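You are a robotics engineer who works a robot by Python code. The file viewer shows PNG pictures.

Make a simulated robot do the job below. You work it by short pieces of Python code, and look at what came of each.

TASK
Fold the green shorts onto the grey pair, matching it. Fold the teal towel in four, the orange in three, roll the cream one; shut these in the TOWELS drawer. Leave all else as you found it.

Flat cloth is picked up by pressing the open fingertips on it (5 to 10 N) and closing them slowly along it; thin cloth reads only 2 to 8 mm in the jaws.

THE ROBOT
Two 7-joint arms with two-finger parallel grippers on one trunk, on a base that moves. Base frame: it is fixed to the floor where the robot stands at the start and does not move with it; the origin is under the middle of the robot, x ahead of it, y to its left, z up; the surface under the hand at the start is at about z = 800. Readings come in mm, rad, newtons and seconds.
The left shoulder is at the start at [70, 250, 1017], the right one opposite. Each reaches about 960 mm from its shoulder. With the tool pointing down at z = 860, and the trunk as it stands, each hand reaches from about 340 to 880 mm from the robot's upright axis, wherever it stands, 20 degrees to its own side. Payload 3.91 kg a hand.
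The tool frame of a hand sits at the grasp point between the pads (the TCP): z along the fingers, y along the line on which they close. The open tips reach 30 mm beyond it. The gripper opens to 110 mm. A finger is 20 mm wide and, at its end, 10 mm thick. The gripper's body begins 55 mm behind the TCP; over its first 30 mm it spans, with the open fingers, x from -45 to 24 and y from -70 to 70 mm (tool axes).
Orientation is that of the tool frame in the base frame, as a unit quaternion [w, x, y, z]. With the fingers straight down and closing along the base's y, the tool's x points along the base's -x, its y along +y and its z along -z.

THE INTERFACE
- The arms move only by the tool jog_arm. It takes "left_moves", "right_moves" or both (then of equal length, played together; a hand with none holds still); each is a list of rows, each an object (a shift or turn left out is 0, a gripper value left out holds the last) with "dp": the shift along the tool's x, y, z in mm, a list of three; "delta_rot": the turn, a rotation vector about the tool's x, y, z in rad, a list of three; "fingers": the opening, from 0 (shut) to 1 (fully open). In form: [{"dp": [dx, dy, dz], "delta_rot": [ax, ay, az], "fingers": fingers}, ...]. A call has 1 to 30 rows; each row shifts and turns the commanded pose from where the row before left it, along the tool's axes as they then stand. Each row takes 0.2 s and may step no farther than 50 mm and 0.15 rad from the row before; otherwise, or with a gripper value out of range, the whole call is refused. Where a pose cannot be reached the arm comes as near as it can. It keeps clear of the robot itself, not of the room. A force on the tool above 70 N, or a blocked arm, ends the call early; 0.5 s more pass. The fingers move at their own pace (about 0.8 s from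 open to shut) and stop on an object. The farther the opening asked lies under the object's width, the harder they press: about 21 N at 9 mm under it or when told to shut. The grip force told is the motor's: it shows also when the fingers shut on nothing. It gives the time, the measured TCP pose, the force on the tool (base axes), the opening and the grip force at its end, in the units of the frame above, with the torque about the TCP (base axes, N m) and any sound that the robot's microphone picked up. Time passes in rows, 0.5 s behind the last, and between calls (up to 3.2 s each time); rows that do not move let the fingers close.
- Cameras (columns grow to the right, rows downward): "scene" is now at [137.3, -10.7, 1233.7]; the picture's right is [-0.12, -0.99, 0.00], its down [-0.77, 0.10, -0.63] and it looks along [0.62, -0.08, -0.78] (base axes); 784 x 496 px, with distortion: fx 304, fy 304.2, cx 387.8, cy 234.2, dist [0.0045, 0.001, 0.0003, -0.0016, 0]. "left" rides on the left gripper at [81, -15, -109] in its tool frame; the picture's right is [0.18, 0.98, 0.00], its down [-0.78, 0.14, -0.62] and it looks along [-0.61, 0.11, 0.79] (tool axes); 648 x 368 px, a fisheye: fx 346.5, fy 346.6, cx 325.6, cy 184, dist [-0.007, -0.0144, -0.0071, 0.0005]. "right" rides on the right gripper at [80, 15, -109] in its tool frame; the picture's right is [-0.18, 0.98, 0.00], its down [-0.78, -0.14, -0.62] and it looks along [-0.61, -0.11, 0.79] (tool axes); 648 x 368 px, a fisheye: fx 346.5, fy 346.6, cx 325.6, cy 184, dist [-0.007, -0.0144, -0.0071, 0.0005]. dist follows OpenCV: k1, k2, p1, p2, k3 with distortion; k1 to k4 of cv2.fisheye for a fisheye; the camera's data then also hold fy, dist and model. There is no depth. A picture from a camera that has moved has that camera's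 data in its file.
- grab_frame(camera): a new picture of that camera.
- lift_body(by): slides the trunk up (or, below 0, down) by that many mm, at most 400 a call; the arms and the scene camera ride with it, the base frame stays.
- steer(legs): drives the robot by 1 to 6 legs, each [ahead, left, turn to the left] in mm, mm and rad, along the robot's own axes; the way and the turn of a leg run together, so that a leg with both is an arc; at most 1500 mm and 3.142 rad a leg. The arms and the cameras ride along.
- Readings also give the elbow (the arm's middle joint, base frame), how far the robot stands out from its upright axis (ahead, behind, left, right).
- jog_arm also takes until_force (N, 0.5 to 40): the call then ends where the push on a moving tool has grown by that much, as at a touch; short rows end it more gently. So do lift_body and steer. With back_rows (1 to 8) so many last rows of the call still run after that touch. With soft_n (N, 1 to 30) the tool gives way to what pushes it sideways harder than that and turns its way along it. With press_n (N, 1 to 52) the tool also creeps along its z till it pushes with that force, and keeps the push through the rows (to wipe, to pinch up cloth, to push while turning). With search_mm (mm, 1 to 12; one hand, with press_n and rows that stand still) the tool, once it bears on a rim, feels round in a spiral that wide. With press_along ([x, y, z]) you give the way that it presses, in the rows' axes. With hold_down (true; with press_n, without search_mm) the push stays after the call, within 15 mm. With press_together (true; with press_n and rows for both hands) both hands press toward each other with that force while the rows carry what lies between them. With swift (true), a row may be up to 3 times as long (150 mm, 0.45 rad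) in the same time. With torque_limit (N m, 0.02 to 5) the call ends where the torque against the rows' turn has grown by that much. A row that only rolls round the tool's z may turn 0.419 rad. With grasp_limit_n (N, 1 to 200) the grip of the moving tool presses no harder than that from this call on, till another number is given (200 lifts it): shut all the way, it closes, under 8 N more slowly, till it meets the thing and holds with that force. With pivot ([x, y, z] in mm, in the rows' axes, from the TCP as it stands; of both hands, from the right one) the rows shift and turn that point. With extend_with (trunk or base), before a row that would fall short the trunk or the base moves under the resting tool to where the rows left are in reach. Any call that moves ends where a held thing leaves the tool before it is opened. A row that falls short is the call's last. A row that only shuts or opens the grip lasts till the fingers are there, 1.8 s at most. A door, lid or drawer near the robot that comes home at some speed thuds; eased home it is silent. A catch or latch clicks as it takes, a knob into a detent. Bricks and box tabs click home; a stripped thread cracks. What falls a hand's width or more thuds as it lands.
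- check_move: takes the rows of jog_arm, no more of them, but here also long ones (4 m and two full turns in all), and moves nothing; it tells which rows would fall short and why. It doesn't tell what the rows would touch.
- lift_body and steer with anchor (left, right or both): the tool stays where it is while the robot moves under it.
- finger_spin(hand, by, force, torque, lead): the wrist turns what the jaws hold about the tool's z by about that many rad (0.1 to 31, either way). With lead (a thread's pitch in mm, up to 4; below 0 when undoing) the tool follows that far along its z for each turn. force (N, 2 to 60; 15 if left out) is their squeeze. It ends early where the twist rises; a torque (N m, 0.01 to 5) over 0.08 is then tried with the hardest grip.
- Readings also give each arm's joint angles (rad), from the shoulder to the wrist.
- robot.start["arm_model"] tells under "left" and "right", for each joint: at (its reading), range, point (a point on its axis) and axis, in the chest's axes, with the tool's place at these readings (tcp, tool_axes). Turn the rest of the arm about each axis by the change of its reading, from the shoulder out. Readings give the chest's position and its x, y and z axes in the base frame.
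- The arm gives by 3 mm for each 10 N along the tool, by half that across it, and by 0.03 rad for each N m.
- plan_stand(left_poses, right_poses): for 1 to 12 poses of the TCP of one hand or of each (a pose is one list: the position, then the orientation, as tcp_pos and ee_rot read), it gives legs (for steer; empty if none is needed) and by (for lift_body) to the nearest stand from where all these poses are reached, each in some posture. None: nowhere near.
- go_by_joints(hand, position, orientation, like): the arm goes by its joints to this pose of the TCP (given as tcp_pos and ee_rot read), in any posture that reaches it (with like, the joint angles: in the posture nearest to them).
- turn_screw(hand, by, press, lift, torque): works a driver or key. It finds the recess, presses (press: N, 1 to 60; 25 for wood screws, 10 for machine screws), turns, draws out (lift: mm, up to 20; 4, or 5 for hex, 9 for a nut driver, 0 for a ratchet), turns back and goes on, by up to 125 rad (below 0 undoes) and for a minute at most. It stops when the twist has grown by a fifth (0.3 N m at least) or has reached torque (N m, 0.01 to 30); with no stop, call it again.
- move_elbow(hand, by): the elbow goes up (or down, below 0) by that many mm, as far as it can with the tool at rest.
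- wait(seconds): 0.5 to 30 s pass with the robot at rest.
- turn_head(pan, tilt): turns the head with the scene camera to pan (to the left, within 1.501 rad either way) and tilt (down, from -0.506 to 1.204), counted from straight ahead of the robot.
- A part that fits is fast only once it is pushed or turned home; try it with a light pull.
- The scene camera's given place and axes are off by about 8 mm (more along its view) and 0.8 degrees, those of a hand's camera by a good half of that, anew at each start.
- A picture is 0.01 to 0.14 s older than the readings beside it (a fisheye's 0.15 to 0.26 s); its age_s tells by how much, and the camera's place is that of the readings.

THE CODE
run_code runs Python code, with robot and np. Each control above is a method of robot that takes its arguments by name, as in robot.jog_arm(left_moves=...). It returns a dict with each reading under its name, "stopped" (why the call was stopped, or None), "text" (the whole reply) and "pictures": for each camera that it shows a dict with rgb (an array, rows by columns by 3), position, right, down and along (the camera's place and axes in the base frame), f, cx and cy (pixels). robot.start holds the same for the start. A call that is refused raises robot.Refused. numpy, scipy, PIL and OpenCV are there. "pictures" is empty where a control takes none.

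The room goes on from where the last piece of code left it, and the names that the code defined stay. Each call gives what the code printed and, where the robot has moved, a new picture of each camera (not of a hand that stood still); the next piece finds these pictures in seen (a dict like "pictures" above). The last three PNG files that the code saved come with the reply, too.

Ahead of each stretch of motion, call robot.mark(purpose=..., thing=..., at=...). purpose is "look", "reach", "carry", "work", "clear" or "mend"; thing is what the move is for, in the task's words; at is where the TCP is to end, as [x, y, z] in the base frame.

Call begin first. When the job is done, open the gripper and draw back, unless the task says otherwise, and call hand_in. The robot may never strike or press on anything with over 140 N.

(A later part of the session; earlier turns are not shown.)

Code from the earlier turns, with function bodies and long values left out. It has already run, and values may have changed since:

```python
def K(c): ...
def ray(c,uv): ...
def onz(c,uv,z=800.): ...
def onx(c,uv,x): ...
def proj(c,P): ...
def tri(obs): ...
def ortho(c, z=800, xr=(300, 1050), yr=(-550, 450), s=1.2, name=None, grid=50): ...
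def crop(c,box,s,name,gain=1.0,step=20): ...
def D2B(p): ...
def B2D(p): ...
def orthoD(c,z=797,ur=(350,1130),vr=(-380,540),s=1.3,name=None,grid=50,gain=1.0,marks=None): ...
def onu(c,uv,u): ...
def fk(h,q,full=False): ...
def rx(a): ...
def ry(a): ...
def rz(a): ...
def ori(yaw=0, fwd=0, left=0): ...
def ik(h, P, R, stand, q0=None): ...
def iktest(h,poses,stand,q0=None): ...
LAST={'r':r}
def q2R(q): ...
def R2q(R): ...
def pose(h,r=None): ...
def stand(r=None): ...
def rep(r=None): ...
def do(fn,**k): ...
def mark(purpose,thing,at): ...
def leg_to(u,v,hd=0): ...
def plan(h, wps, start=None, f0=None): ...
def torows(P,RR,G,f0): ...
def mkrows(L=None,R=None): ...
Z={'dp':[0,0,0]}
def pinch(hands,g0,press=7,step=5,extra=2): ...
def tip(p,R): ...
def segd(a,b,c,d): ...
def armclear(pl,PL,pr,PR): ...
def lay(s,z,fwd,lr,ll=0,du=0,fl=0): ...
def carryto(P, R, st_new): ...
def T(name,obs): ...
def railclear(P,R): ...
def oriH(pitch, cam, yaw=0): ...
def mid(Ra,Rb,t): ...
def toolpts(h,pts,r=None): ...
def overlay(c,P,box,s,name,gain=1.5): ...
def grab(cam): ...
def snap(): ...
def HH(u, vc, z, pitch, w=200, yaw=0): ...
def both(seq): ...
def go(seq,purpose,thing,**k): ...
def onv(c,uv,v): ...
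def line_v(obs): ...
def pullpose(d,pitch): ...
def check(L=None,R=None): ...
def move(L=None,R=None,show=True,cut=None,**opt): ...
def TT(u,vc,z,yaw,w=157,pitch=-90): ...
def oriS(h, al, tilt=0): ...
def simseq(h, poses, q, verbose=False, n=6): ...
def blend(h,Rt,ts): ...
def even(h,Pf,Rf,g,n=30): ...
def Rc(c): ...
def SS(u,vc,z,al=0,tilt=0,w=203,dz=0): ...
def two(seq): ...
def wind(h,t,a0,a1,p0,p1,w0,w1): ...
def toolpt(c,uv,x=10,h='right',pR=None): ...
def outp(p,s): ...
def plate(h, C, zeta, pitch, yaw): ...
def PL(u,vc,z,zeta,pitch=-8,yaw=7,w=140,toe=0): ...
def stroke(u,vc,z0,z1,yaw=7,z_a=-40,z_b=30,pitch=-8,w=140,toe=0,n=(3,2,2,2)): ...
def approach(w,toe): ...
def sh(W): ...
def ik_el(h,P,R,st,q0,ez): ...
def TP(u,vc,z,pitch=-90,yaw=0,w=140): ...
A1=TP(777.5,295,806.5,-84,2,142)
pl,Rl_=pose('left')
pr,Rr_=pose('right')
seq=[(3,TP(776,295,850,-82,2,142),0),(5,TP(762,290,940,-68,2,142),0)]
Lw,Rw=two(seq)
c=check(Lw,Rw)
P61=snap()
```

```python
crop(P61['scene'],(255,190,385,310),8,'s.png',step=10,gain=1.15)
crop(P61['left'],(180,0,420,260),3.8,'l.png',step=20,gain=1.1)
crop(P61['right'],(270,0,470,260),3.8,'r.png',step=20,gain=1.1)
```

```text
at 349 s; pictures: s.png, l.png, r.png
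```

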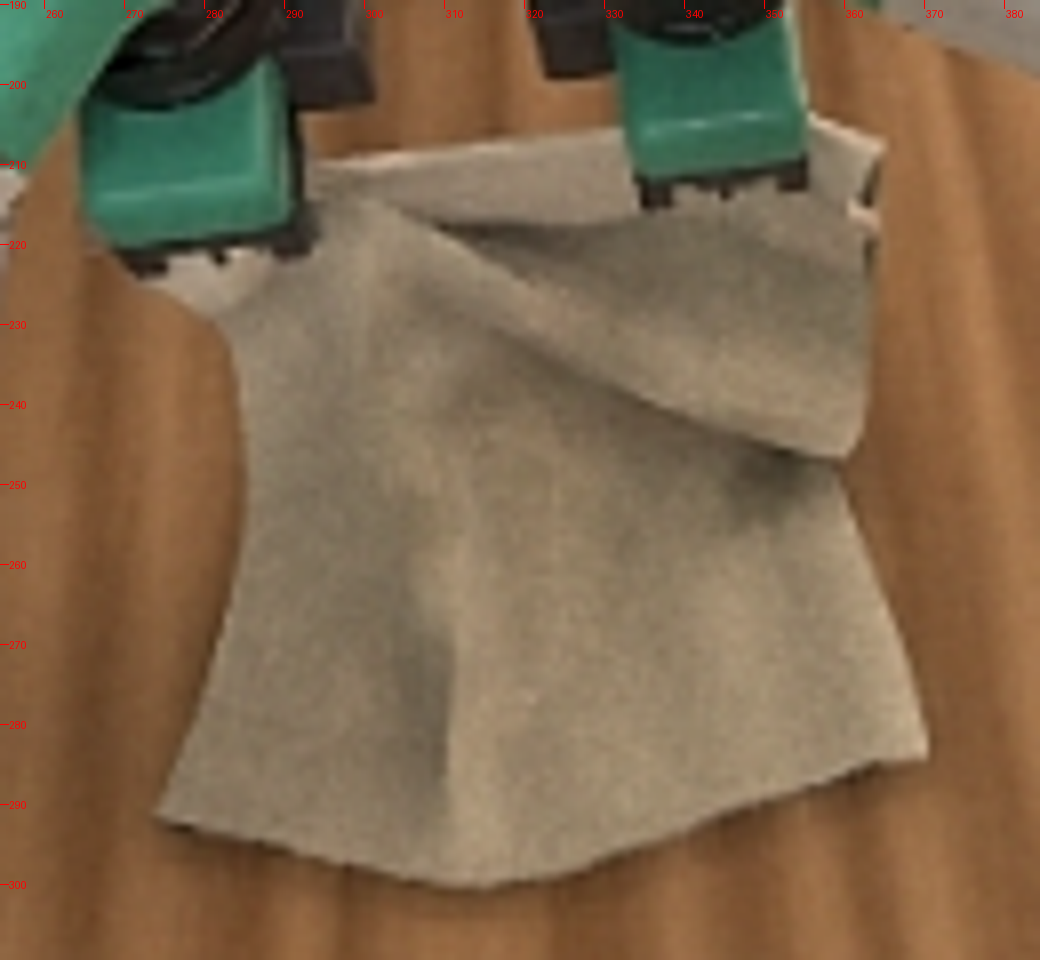

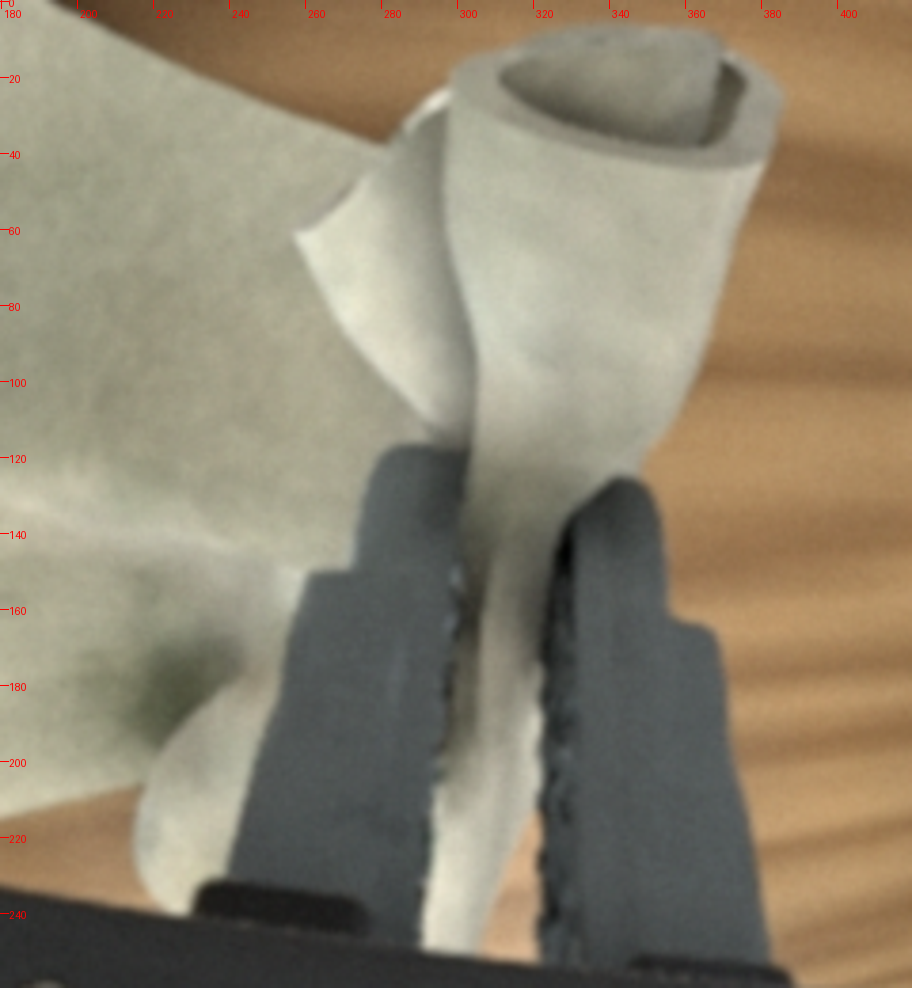

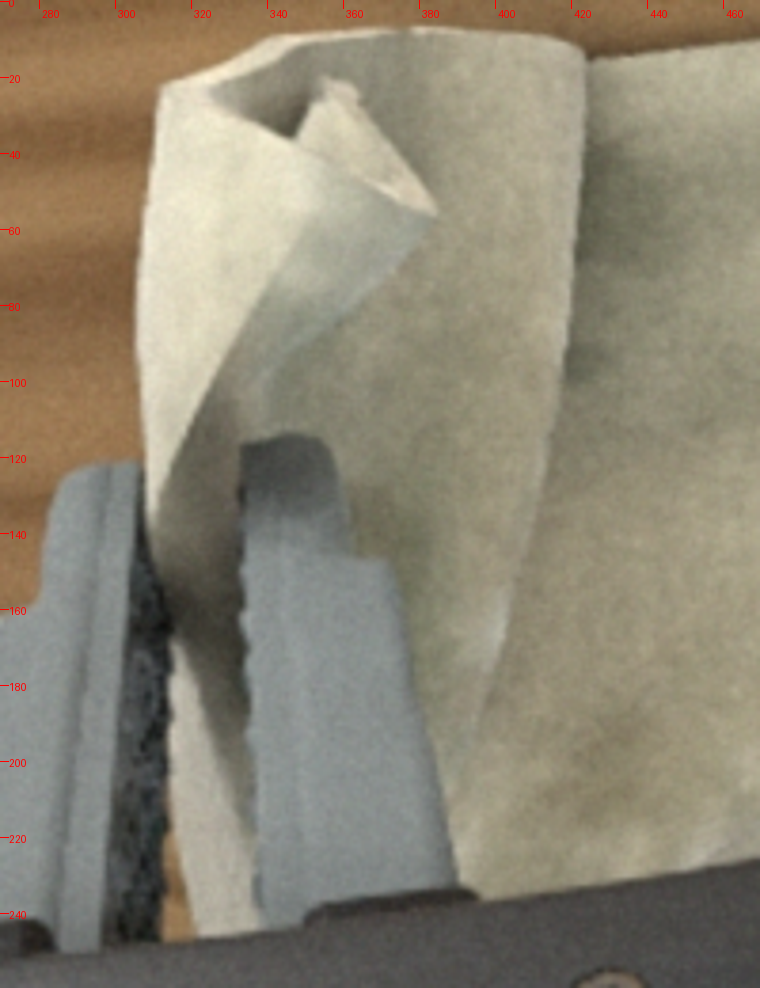

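```python
seq=[(5,TP(815,290,880,-58,2,139),0),(3,TP(842,290,868,-53,2,139),0)]
Lw,Rw=two(seq)
e=TP(862,290,868,-50,2,139)
Lw+=[(4,e[0][0],e[0][1],15)];Rw+=[(4,e[1][0],e[1][1],0)]
TL=plan('left',Lw);TL[2][:9]=0;TL[2][9:]=15
c=check(TL,Rw)
if 'every row' in c['text']:
    mark('mend','cream towel',Rw[-1][1]);move(TL,Rw)
P62=snap()
crop(P62['scene'],(240,170,400,320),6.5,'s.png',step=10,gain=1.15)
```

```text
check(12 rows): every row is in reach
t 351.4 stopped: None stand [  58.2  213.7   -0.1 1246.4]
  left [841.5 359.3 891.4] z 0.65 0.02 -0.76 y 0.76 0.03 0.65 F [-0.4  0.1 -0.5] gap 15.4 gf 1.8 q 0.78 0.29 -0.76 1.34 0.25 -1.22 -0.86 elb [412. 562. 980.]
  right [845.2 220.1 891.1] z 0.64 0.02 -0.77 y -0.76 -0.03 -0.64 F [ 0.4 -0.2  0.5] gap 10.1 gf 18.0 q 1.08 0.13 -1.29 1.12 0.45 -1.13 -0.53 elb [ 483.  -71. 1063.]
  >> left joints allow a turn about the tool's z of: [3.142, -2.443]
  >> right joints allow a turn about the tool's z of: [2.618, -2.967]
at 352 s; pictures: scene, right, left, s.png
```

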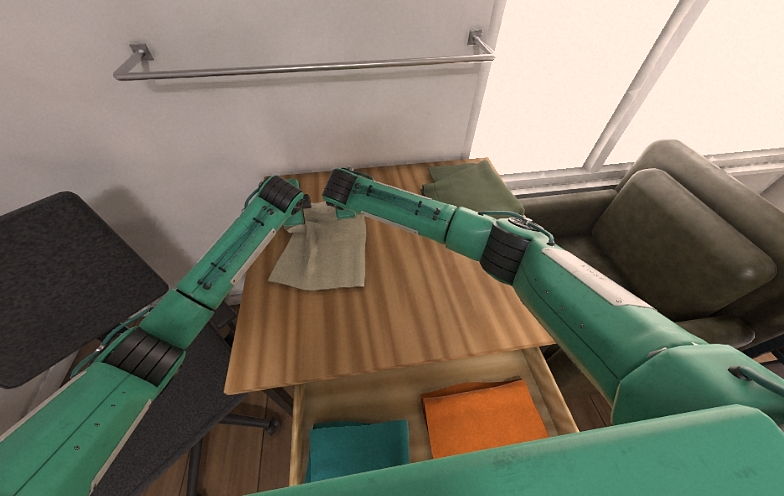

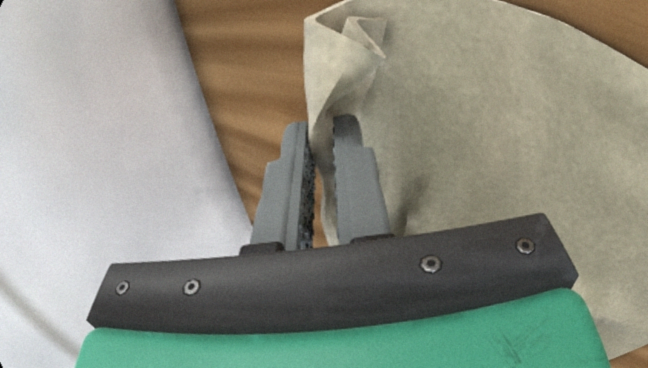

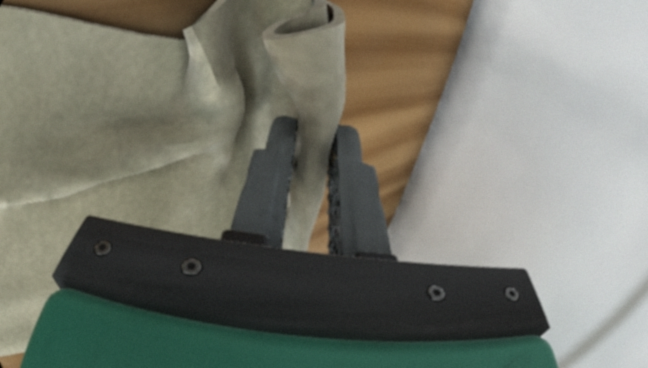

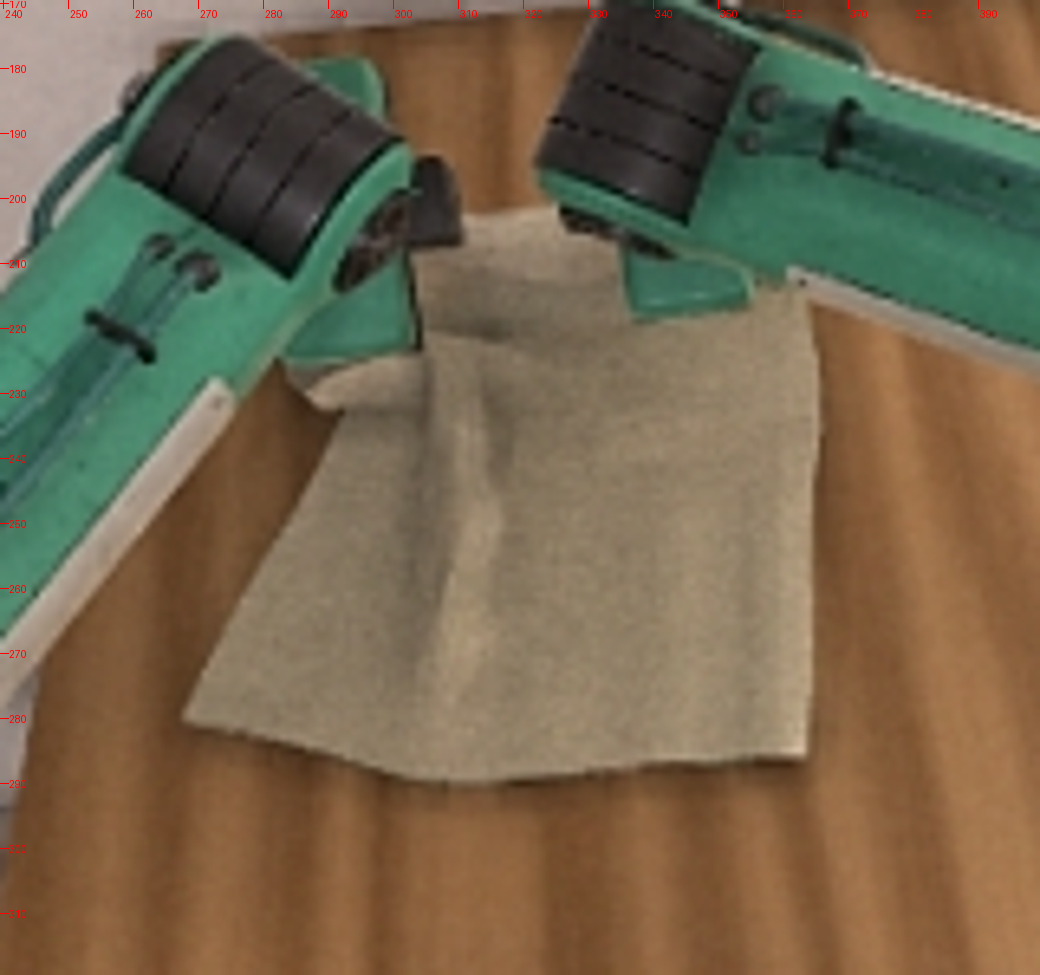

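```python
pl,Rl_=pose('left')
r=move([(2,pl+3*Rl_[:,2],None,0),(2,None,None,0)],None)
if LAST['r']['left_finger_gap']>4:
    seq=[(5,TP(800,280,1000,-50,1,139),0),(6,TP(660,255,1150,-45,0,139),0),(7,TP(470,235,1175,-40,0,139),0)]
    Lw,Rw=two(seq);c=check(Lw,Rw)
    if 'every row' in c['text']:
        mark('work','roll the cream towel',Rw[-1][1]);move(Lw,Rw)
P63=snap()
```

```text
t 352.6 stopped: None stand [  58.2  213.7   -0.1 1246.4]
  left [842.8 358.9 888.7] z 0.64 0.02 -0.77 y 0.77 0.03 0.64 F [-0.2 -0.1 -0.3] gap 9.8 gf 20.0 q 0.78 0.28 -0.76 1.33 0.26 -1.21 -0.87 elb [412. 560. 980.]
  right [845.  219.7 891. ] z 0.64 0.02 -0.77 y -0.77 -0.03 -0.64 F [ 0.3 -0.   0.5] gap 10.1 gf 18.2 q 1.08 0.13 -1.29 1.12 0.45 -1.13 -0.53 elb [ 483.  -71. 1063.]
  >> left joints allow a turn about the tool's z of: [3.142, -2.443]
check(18 rows): left hand would fall short: row 16, 17, 18 (row 16: joint 4, 6 at its end (1 is at the shoulder); short by 11.0 mm and 0.0 rad; the last pose is in reach with the trunk moved by -100.0 mm; with extend_with the robot looks for a place from which the rows are in reach)
right hand would fall short: row 18 (row 18: joint 4 at its end (1 is at the shoulder); short by 4.0 mm and 0.0 rad; the last pose is in reach with the trunk moved by -50.0 mm; with extend_with the robot looks for a place from which the rows are in reach)
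at 353 s; pictures: scene, left
```

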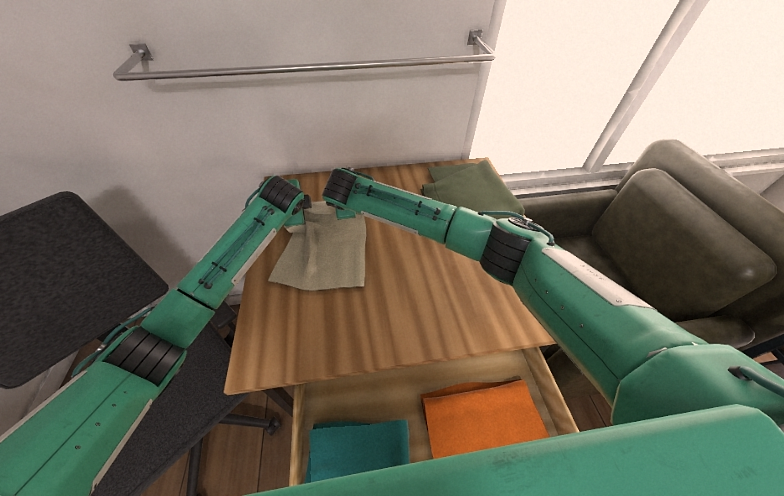

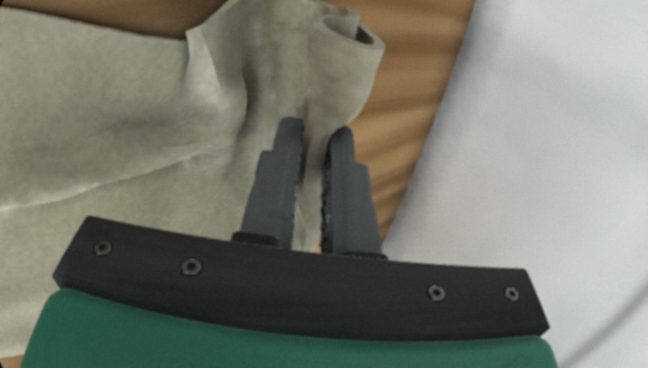

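```python
for (u_,p_) in ((480,-48),(495,-45),(510,-42),(530,-42)):
    seq=[(5,TP(800,278,1000,-50,1,139),0),(6,TP(665,245,1145,-47,0,139),0),(7,TP(u_,218,1165,p_,0,139),0)]
    Lw,Rw=two(seq);print(u_,p_);c=check(Lw,Rw)
    if 'every row' in c['text']:
        mark('work','roll the cream towel',Rw[-1][1]);move(Lw,Rw);break
P63=snap()
```

```text
480 -48
check(18 rows): every row is in reach
t 357.3 stopped: None stand [  58.2  213.7   -0.1 1247.7]
  left [ 458.4  285.5 1185.9] z 0.67 0.00 -0.74 y 0.74 0.00 0.67 F [-0.4 -0.6 -0.4] gap 9.8 gf 19.8 q 1.67 0.43 -1.33 2.52 1.17 -2.00 0.37 elb [ 500.  610. 1291.]
  right [ 459.2  148.9 1187.1] z 0.67 -0.00 -0.74 y -0.74 0.00 -0.67 F [0.4 0.2 0.5] gap 10.1 gf 17.7 q 1.95 0.43 -1.56 2.49 1.26 -1.75 0.47 elb [ 474. -186. 1385.]
  >> left joints allow a turn about the tool's z of: [3.491, -2.618]
  >> right joints allow a turn about the tool's z of: [2.618, -3.491]
at 358 s; pictures: scene, right, left
```

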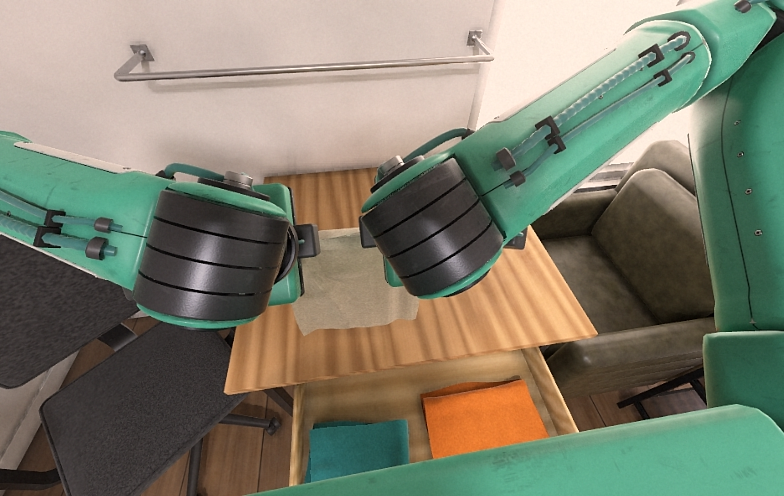

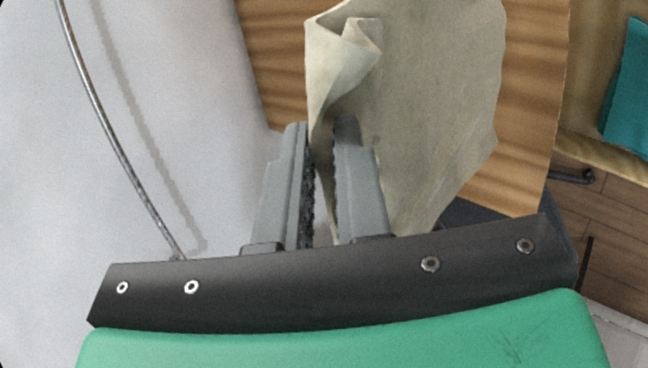

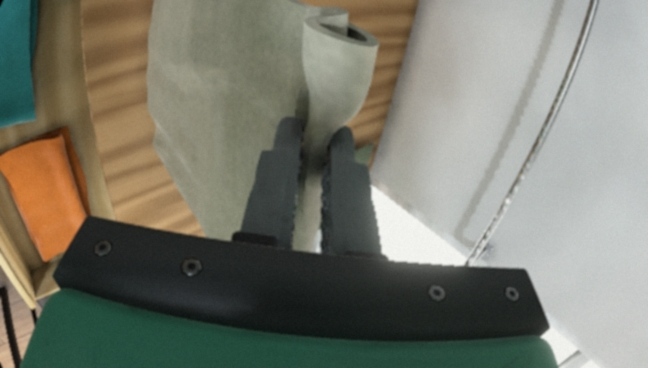

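```python
print(onu(P63['scene'],[(305,333),(360,327),(417,320)],485).round())
seq=[(2,TP(484,218,1135,-47,0,138),0),(3,TP(540,218,1050,-43,0,138),0),(4,TP(655,218,935,-37,0,138),0),(4,TP(765,218,858,-34,0,138),0),(3,TP(808,218,832,-33,0,138),0),(2,TP(814,218,821,-33,0,138),0)]
Lw,Rw=two(seq);c=check(Lw,Rw)
if 'every row' in c['text']:
    mark('work','roll the cream towel',Rw[-1][1]);move(Lw,Rw)
P64=snap()
crop(P64['scene'],(220,150,540,380),3.4,'s.png',step=20)
```

```text
[[485. 331. 851.]
 [485. 216. 842.]
 [485.  90. 835.]]
check(18 rows): left hand would fall short: row 1, 2 (row 1: joint 4, 6 at its end (1 is at the shoulder); short by 9.0 mm and 0.0 rad; another posture of the arm reaches the last pose; with extend_with the robot looks for a place from which the rows are in reach)
at 361 s; pictures: scene, s.png
```

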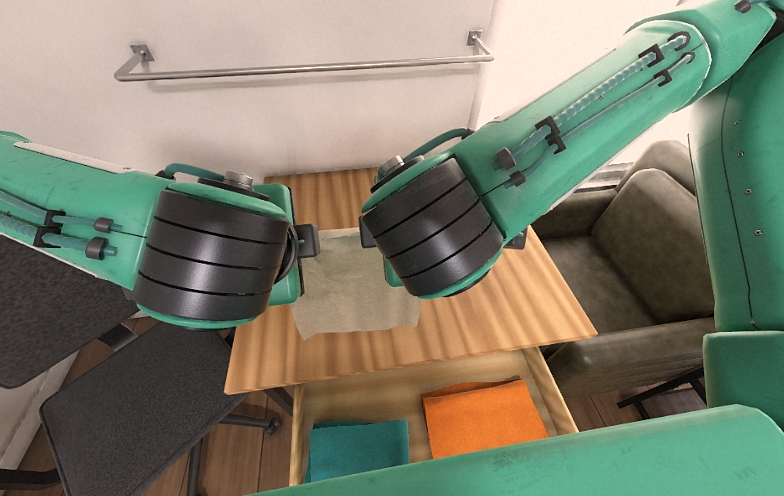

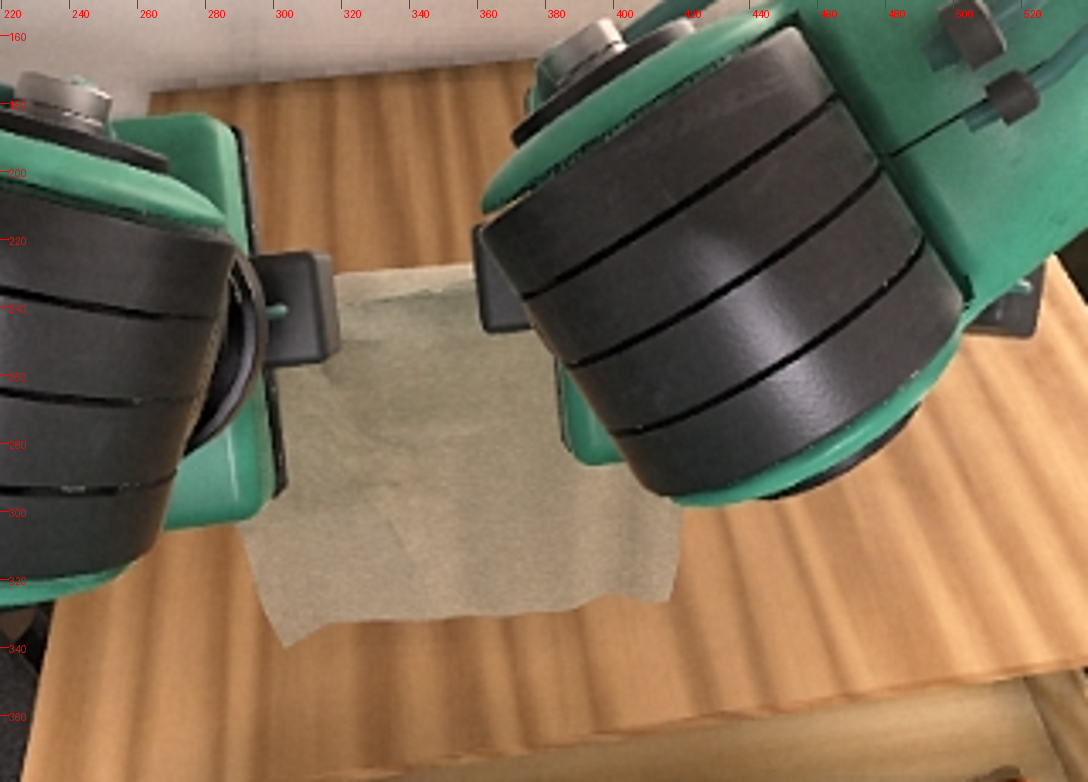

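```python
seq=[(2,TP(503,218,1125,-47,0,138),0),(3,TP(556,218,1042,-43,0,138),0),(4,TP(665,218,930,-37,0,138),0),(4,TP(770,218,856,-34,0,138),0),(3,TP(812,218,832,-33,0,138),0),(2,TP(818,218,821,-33,0,138),0)]
Lw,Rw=two(seq);c=check(Lw,Rw)
if 'every row' in c['text']:
    mark('work','roll the cream towel',Rw[-1][1]);move(Lw,Rw)
P64=snap()
crop(P64['scene'],(220,150,540,380),3.4,'s.png',step=20)
```

```text
check(18 rows): every row is in reach
t 365.7 stopped: None stand [  58.2  213.7   -0.1 1246. ]
  left [793.8 287.3 837.2] z 0.84 0.00 -0.54 y 0.54 0.00 0.84 F [-0.6  0.3 -0.1] gap 9.0 gf 17.7 q 1.29 0.34 -1.99 1.42 0.17 -1.01 0.31 elb [ 497.  575. 1134.]
  right [792.1 148.7 836.5] z 0.83 0.00 -0.55 y -0.55 -0.00 -0.83 F [-0.  -0.3  0.9] gap 9.8 gf 17.5 q 1.37 0.27 -2.11 1.41 0.22 -0.99 0.40 elb [ 508. -129. 1158.]
  >> left joints allow a turn about the tool's z of: [2.967, -2.618]
  >> right joints allow a turn about the tool's z of: [2.618, -2.967]
at 366 s; pictures: scene, right, left, s.png
```

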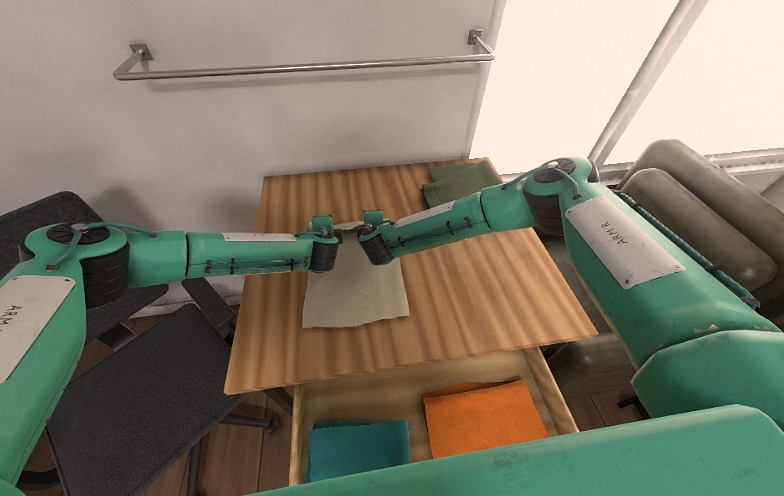

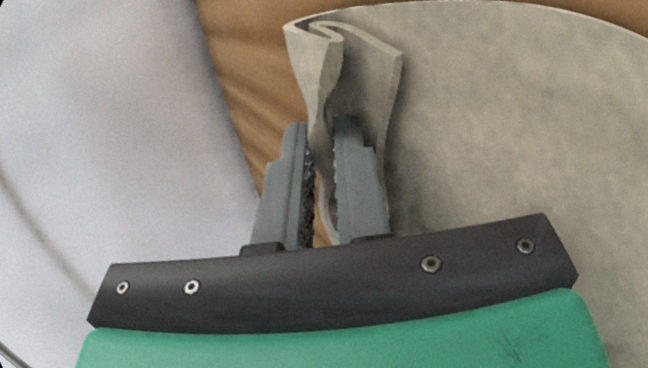

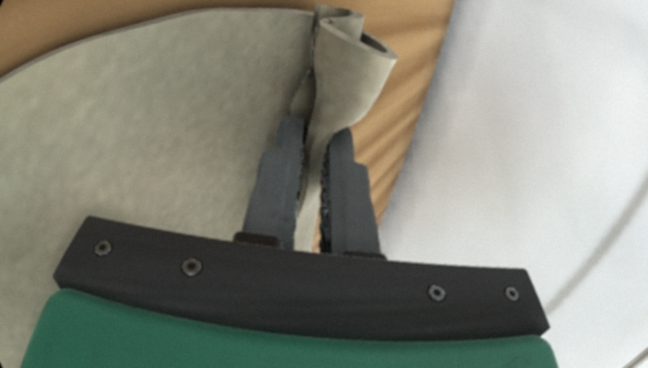

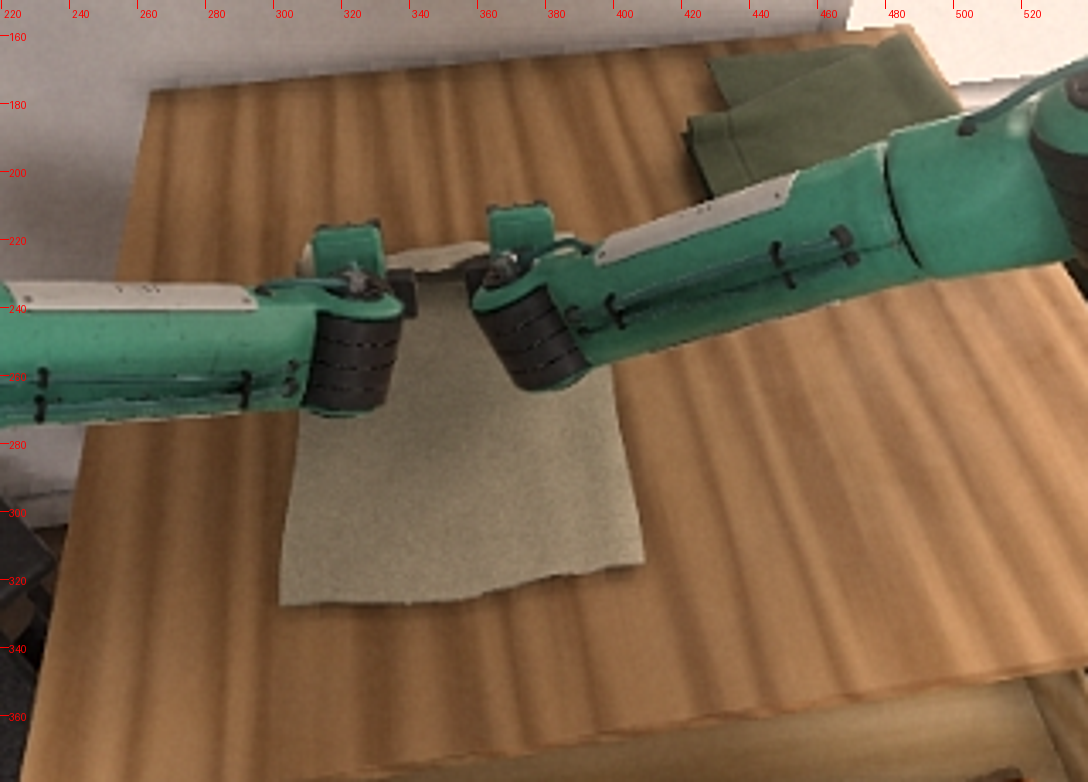

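```python
crop(P64['left'],(250,0,430,250),4,'l.png',step=20,gain=1.2)
crop(P64['right'],(260,0,440,250),4,'r.png',step=20,gain=1.1)
crop(P64['scene'],(290,195,410,260),9,'s.png',step=10,gain=1.15)
```

```text
at 366 s; pictures: l.png, r.png, s.png
```

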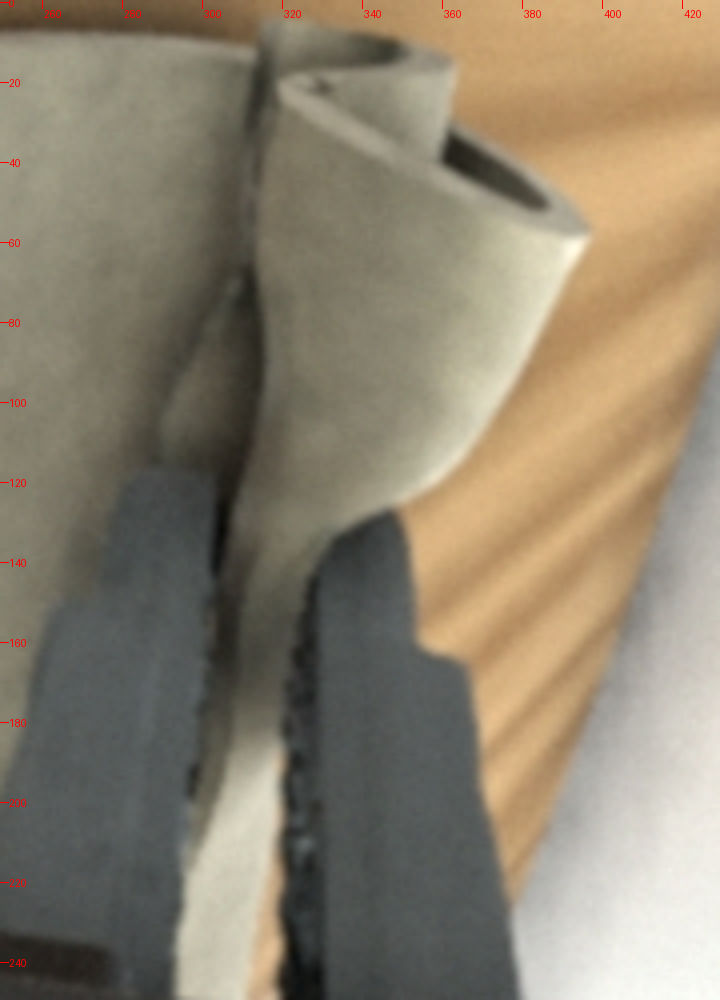

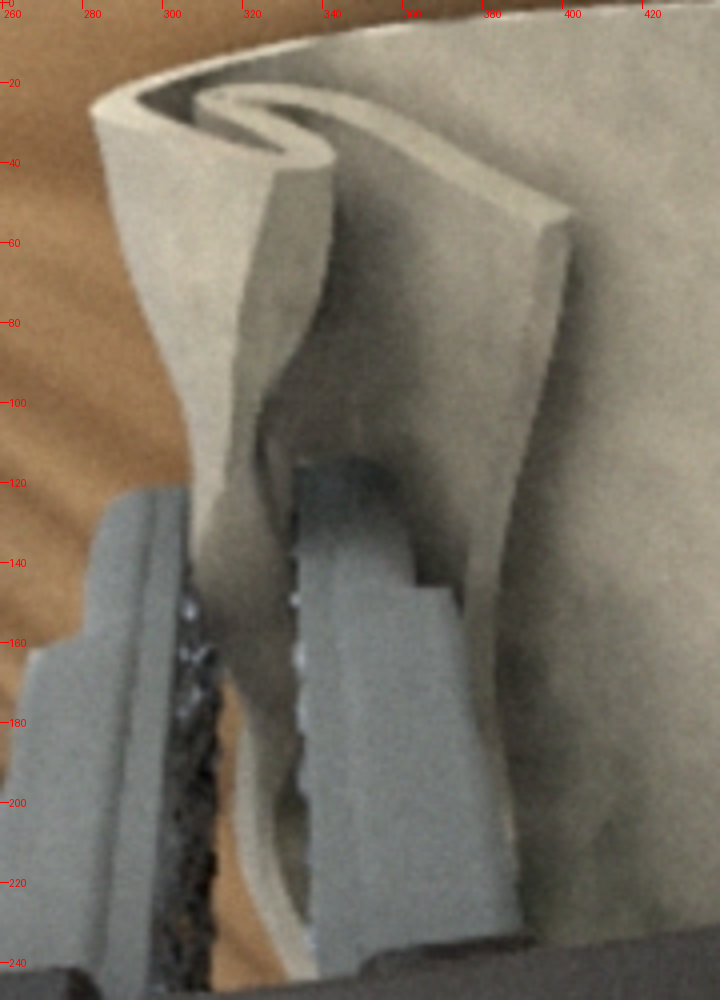

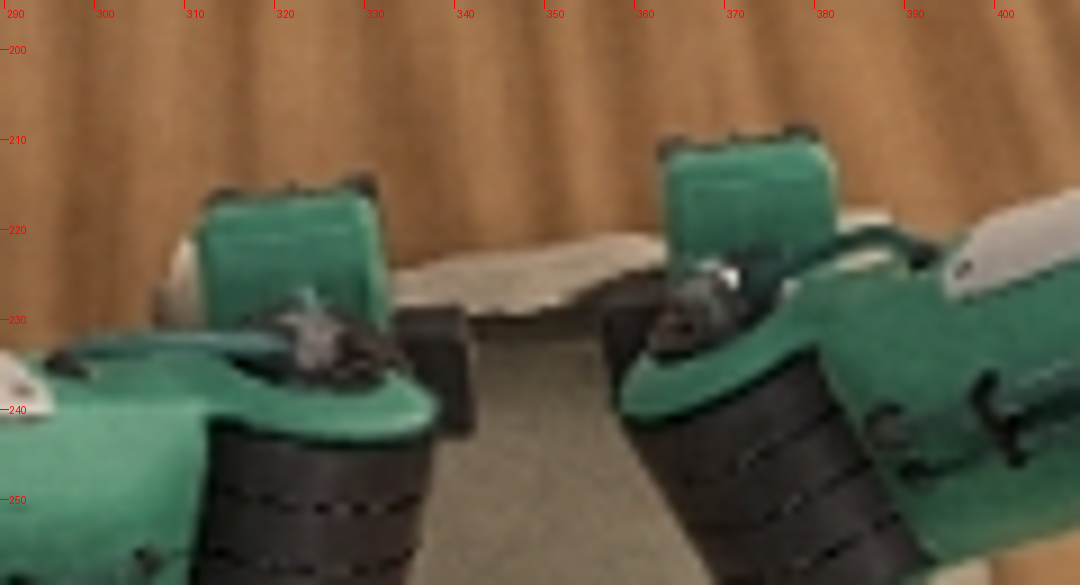

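```python
seq=[(2,TP(818,218,825,-33,0,138),19),(1,TP(817,218,825.5,-33,0,138),20),(3,TP(793,218,829,-33,0,138),22),(3,TP(755,218,850,-50,0,138),40),(7,TP(700,218,880,-100,0,138),70)]
Lw,Rw=two(seq);c=check(Lw,Rw)
if 'every row' in c['text']:
    mark('clear','cream towel',Rw[-1][1]);move(Lw,Rw)
    P65a=snap()
    crop(P65a['scene'],(270,190,430,340),6,'s.png',step=10)
    mark('reach','cream towel',(812,150,900))
    r=do('steer',legs=[leg_to(168,214,0)]);rep(r)
P65=snap()
```

```text
check(16 rows): every row is in reach
t 369.4 stopped: None stand [  58.2  213.7   -0.1 1246.2]
  left [704.9 286.7 909.2] z -0.17 0.00 -0.98 y 0.98 -0.00 -0.17 F [-0.2  0.5 -0.6] gap 70.0 gf 0.0 q 1.47 0.32 -1.81 1.27 1.70 -1.39 -0.64 elb [ 514.  567. 1204.]
  right [705.2 149.4 908.9] z -0.17 -0.00 -0.98 y -0.98 -0.00 0.17 F [ 0.7 -0.6  0.1] gap 69.7 gf 0.0 q 1.52 0.27 -1.90 1.25 1.78 -1.33 -0.64 elb [ 518. -127. 1221.]
  >> left joints allow a turn about the tool's z of: [2.269, -2.618]
  >> right joints allow a turn about the tool's z of: [2.618, -2.269]
t 371.3 stopped: None stand [ 167.4  210.5    0.1 1246.2]
  left [814.6 288.1 910.1] z -0.17 -0.00 -0.98 y 0.98 -0.00 -0.17 F [-0.2  0.6 -0.6] gap 70.0 gf 0.0 q 1.47 0.32 -1.81 1.27 1.70 -1.39 -0.64 elb [ 623.  569. 1204.]
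  right [815.  150.6 909.5] z -0.17 -0.00 -0.99 y -0.99 -0.00 0.17 F [ 0.7 -0.2  0.4] gap 69.7 gf 0.0 q 1.52 0.27 -1.90 1.25 1.78 -1.33 -0.64 elb [ 630. -126. 1222.]
at 371 s; pictures: scene, right, left, s.png
```

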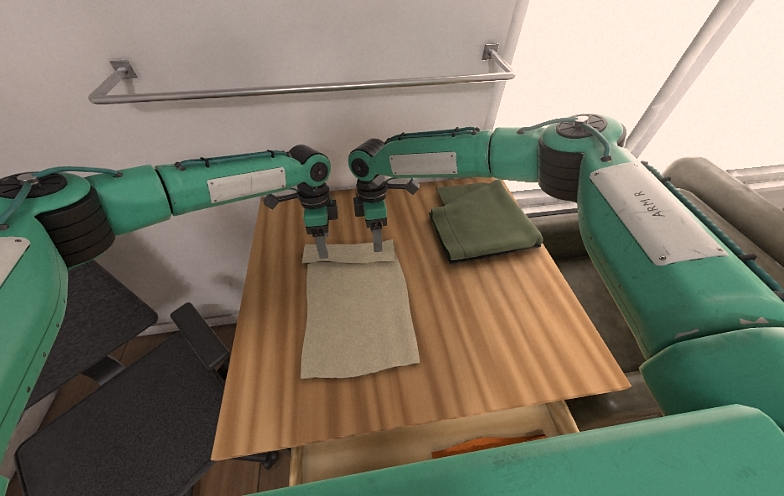

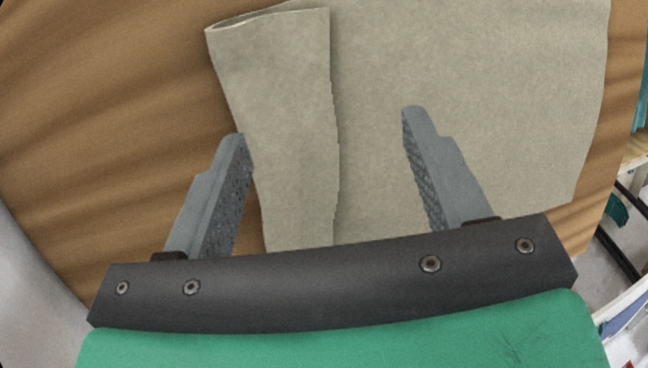

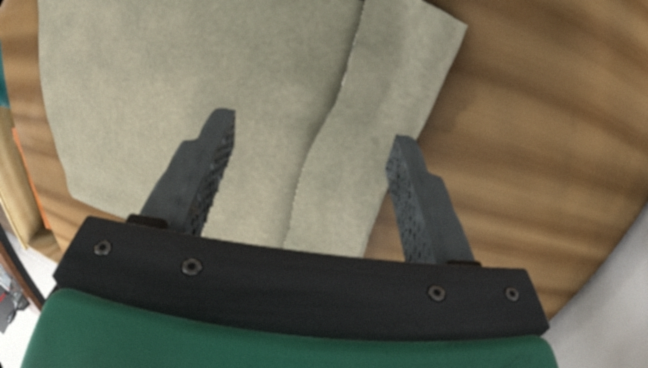

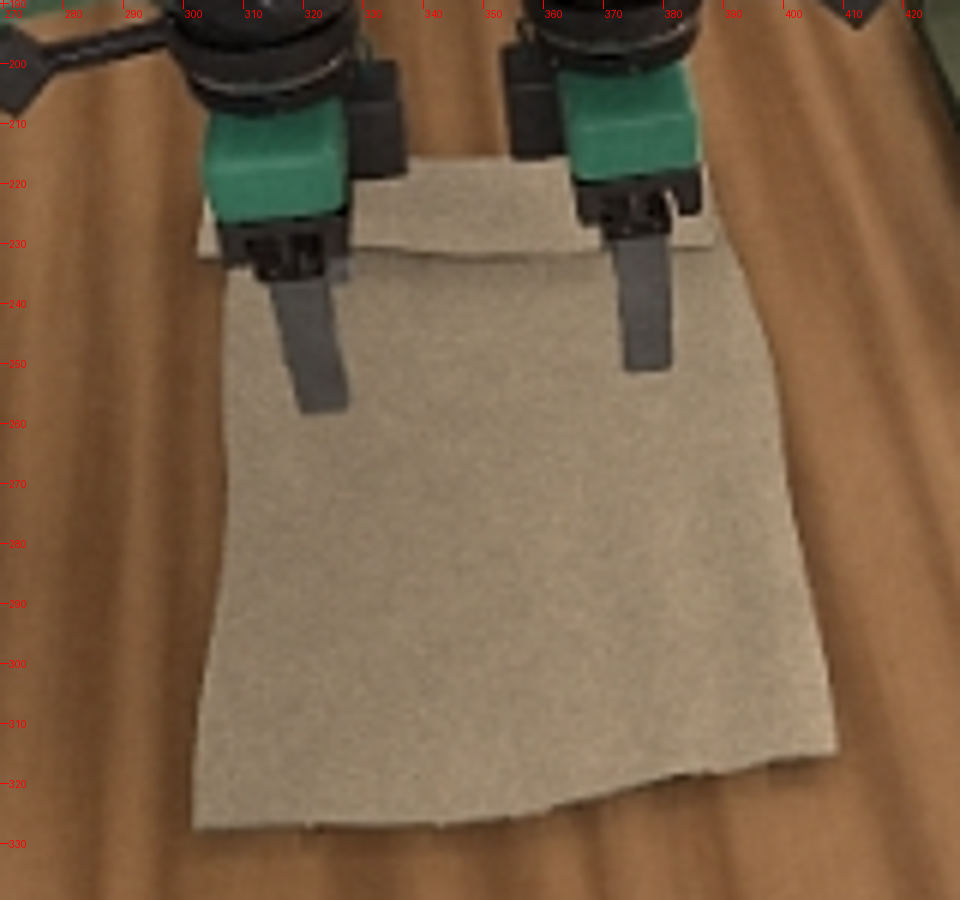

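```python
for z_ in (806,815):
    print(z_,'L edge',B2D(onz(P65['left'],[(363,0),(338,100),(303,165),(284,245)],z_)).round()[:,:2].tolist(),'fold',B2D(onz(P65['left'],[(467,26),(420,135),(366,252)],z_)).round()[:,:2].tolist())
    print(z_,'R edge',B2D(onz(P65['right'],[(329,8),(332,100),(339,180),(333,243)],z_)).round()[:,:2].tolist(),'fold',B2D(onz(P65['right'],[(206,30),(238,130),(266,248)],z_)).round()[:,:2].tolist())
orthoD(P65['scene'],804,(480,920),(40,420),2.3,'o.png',grid=20)
crop(P65['right'],(180,0,380,130),5,'r.png',step=20)
```

```text
806 L edge [[816.0, 346.0], [814.0, 278.0], [798.0, 220.0], [793.0, 127.0]] fold [[879.0, 348.0], [873.0, 268.0], [867.0, 145.0]]
806 R edge [[787.0, 103.0], [796.0, 165.0], [802.0, 232.0], [818.0, 299.0]] fold [[863.0, 98.0], [863.0, 170.0], [876.0, 285.0]]
815 L edge [[816.0, 347.0], [814.0, 282.0], [800.0, 226.0], [794.0, 137.0]] fold [[877.0, 349.0], [871.0, 272.0], [865.0, 155.0]]
815 R edge [[789.0, 102.0], [797.0, 161.0], [803.0, 225.0], [818.0, 290.0]] fold [[861.0, 97.0], [861.0, 166.0], [874.0, 276.0]]
at 371 s; pictures: o.png, r.png
```

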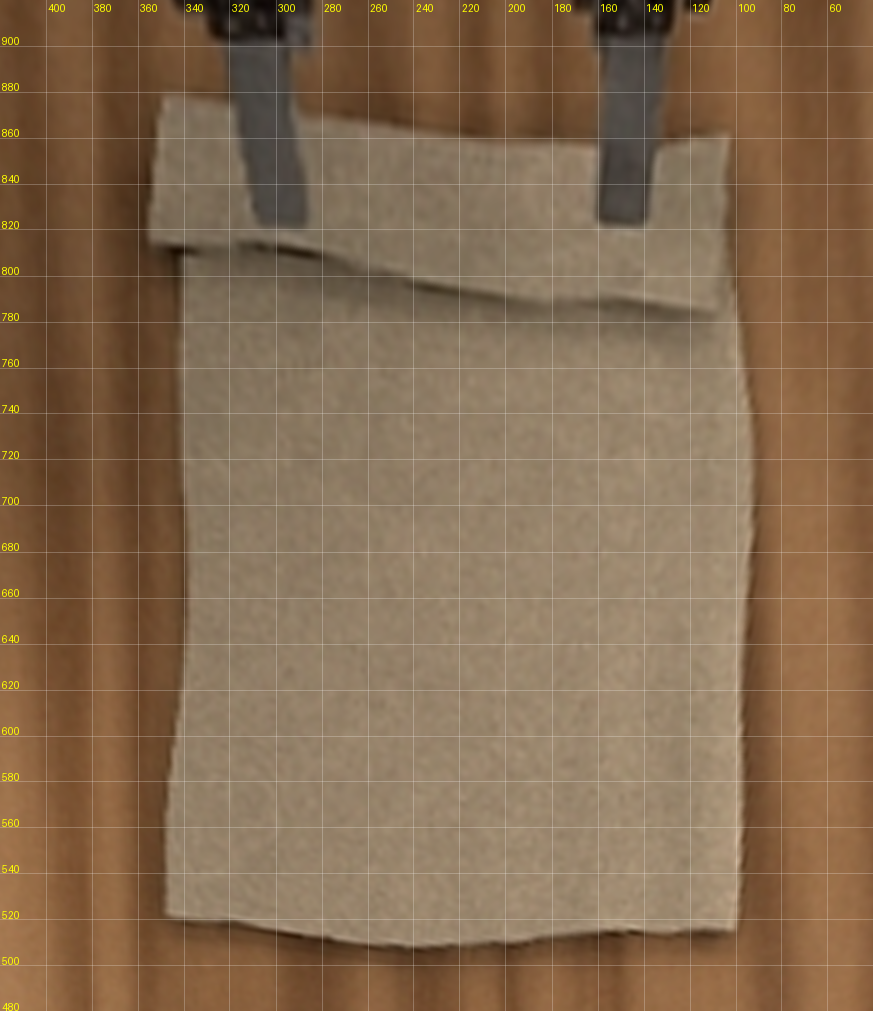

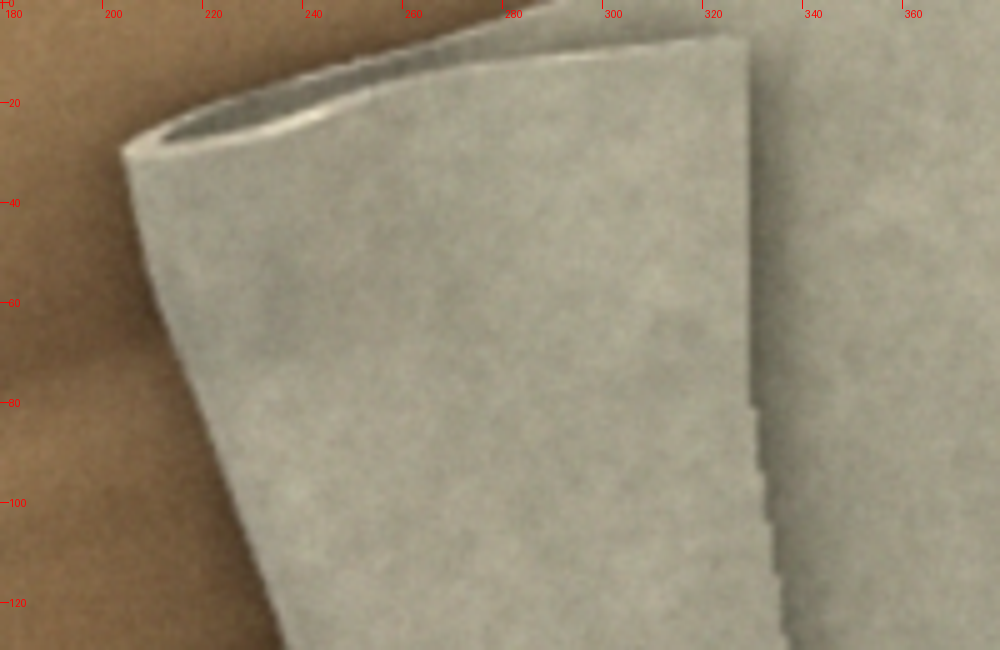

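```python
yw=-2.9
A0=TP(754.5,222,826,-90,yw,140);A1=TP(754.5,222,803,-90,yw,140)
Lw=[(5,A0[0][0],A0[0][1],52),(4,A1[0][0],A1[0][1],52)];Rw=[(5,A0[1][0],A0[1][1],52),(4,A1[1][0],A1[1][1],52)]
c=check(Lw,Rw)
if 'every row' in c['text']:
    mark('mend','cream towel',A1[1][0]);move(Lw,Rw)
    r=do('jog_arm',left_moves=[Z]*5,right_moves=[Z]*5,press_n=7);rep(r)
    r=pinch(['left','right'],52,press=7,step=6)
P66=snap()
```

```text
check(9 rows): every row is in reach
t 373.6 stopped: None stand [ 167.2  210.5    0.1 1246.1]
  left [758.  291.9 834.5] z 0.00 0.00 -1.00 y 1.00 -0.05 0.00 F [-0.3  0.6  4.3] gap 52.1 gf 0.0 q 1.40 0.40 -1.91 1.53 1.42 -1.16 -0.43 elb [ 610.  599. 1177.]
  right [751.4 151.5 833.5] z 0.00 0.00 -1.00 y -1.00 0.05 -0.00 F [0.5 0.2 2.2] gap 51.8 gf 0.1 q 1.48 0.33 -2.03 1.52 1.49 -1.08 -0.28 elb [ 621. -151. 1201.]
  >> left joints allow a turn about the tool's z of: [2.443, -3.491]
  >> right joints allow a turn about the tool's z of: [2.618, -2.618]
t 374.9 stopped: None stand [ 167.2  210.5    0.1 1246. ]
  left [758.  291.9 834.1] z 0.00 0.00 -1.00 y 1.00 -0.05 0.00 F [-0.7  1.1  7.2] gap 52.1 gf 0.0 q 1.40 0.39 -1.91 1.52 1.42 -1.16 -0.43 elb [ 610.  598. 1176.]
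  right [751.1 151.8 832.9] z 0.00 0.00 -1.00 y -1.00 0.05 -0.00 F [ 0.4 -1.1  5.7] gap 51.8 gf 0.0 q 1.47 0.33 -2.02 1.52 1.49 -1.08 -0.28 elb [ 621. -149. 1200.]
  >> left joints allow a turn about the tool's z of: [2.443, -2.618]
  >> right joints allow a turn about the tool's z of: [2.618, -2.618]
t 383.8 stopped: None stand [ 167.2  210.5    0.1 1246. ]
  left [758.4 291.4 834. ] z 0.00 -0.00 -1.00 y 1.00 -0.05 0.00 F [-0.8  1.2  9. ] gap 6.4 gf 6.0 q 1.40 0.40 -1.91 1.52 1.41 -1.16 -0.43 elb [ 609.  598. 1175.]
  right [751.  152.3 833.5] z 0.00 0.00 -1.00 y -1.00 0.05 -0.00 F [0.8 0.1 6.7] gap 7.0 gf 8.7 q 1.47 0.33 -2.02 1.52 1.48 -1.08 -0.28 elb [ 621. -150. 1199.]
  >> left joints allow a turn about the tool's z of: [2.443, -3.491]
  >> right joints allow a turn about the tool's z of: [2.618, -2.618]
at 384 s; pictures: scene, right, left
```

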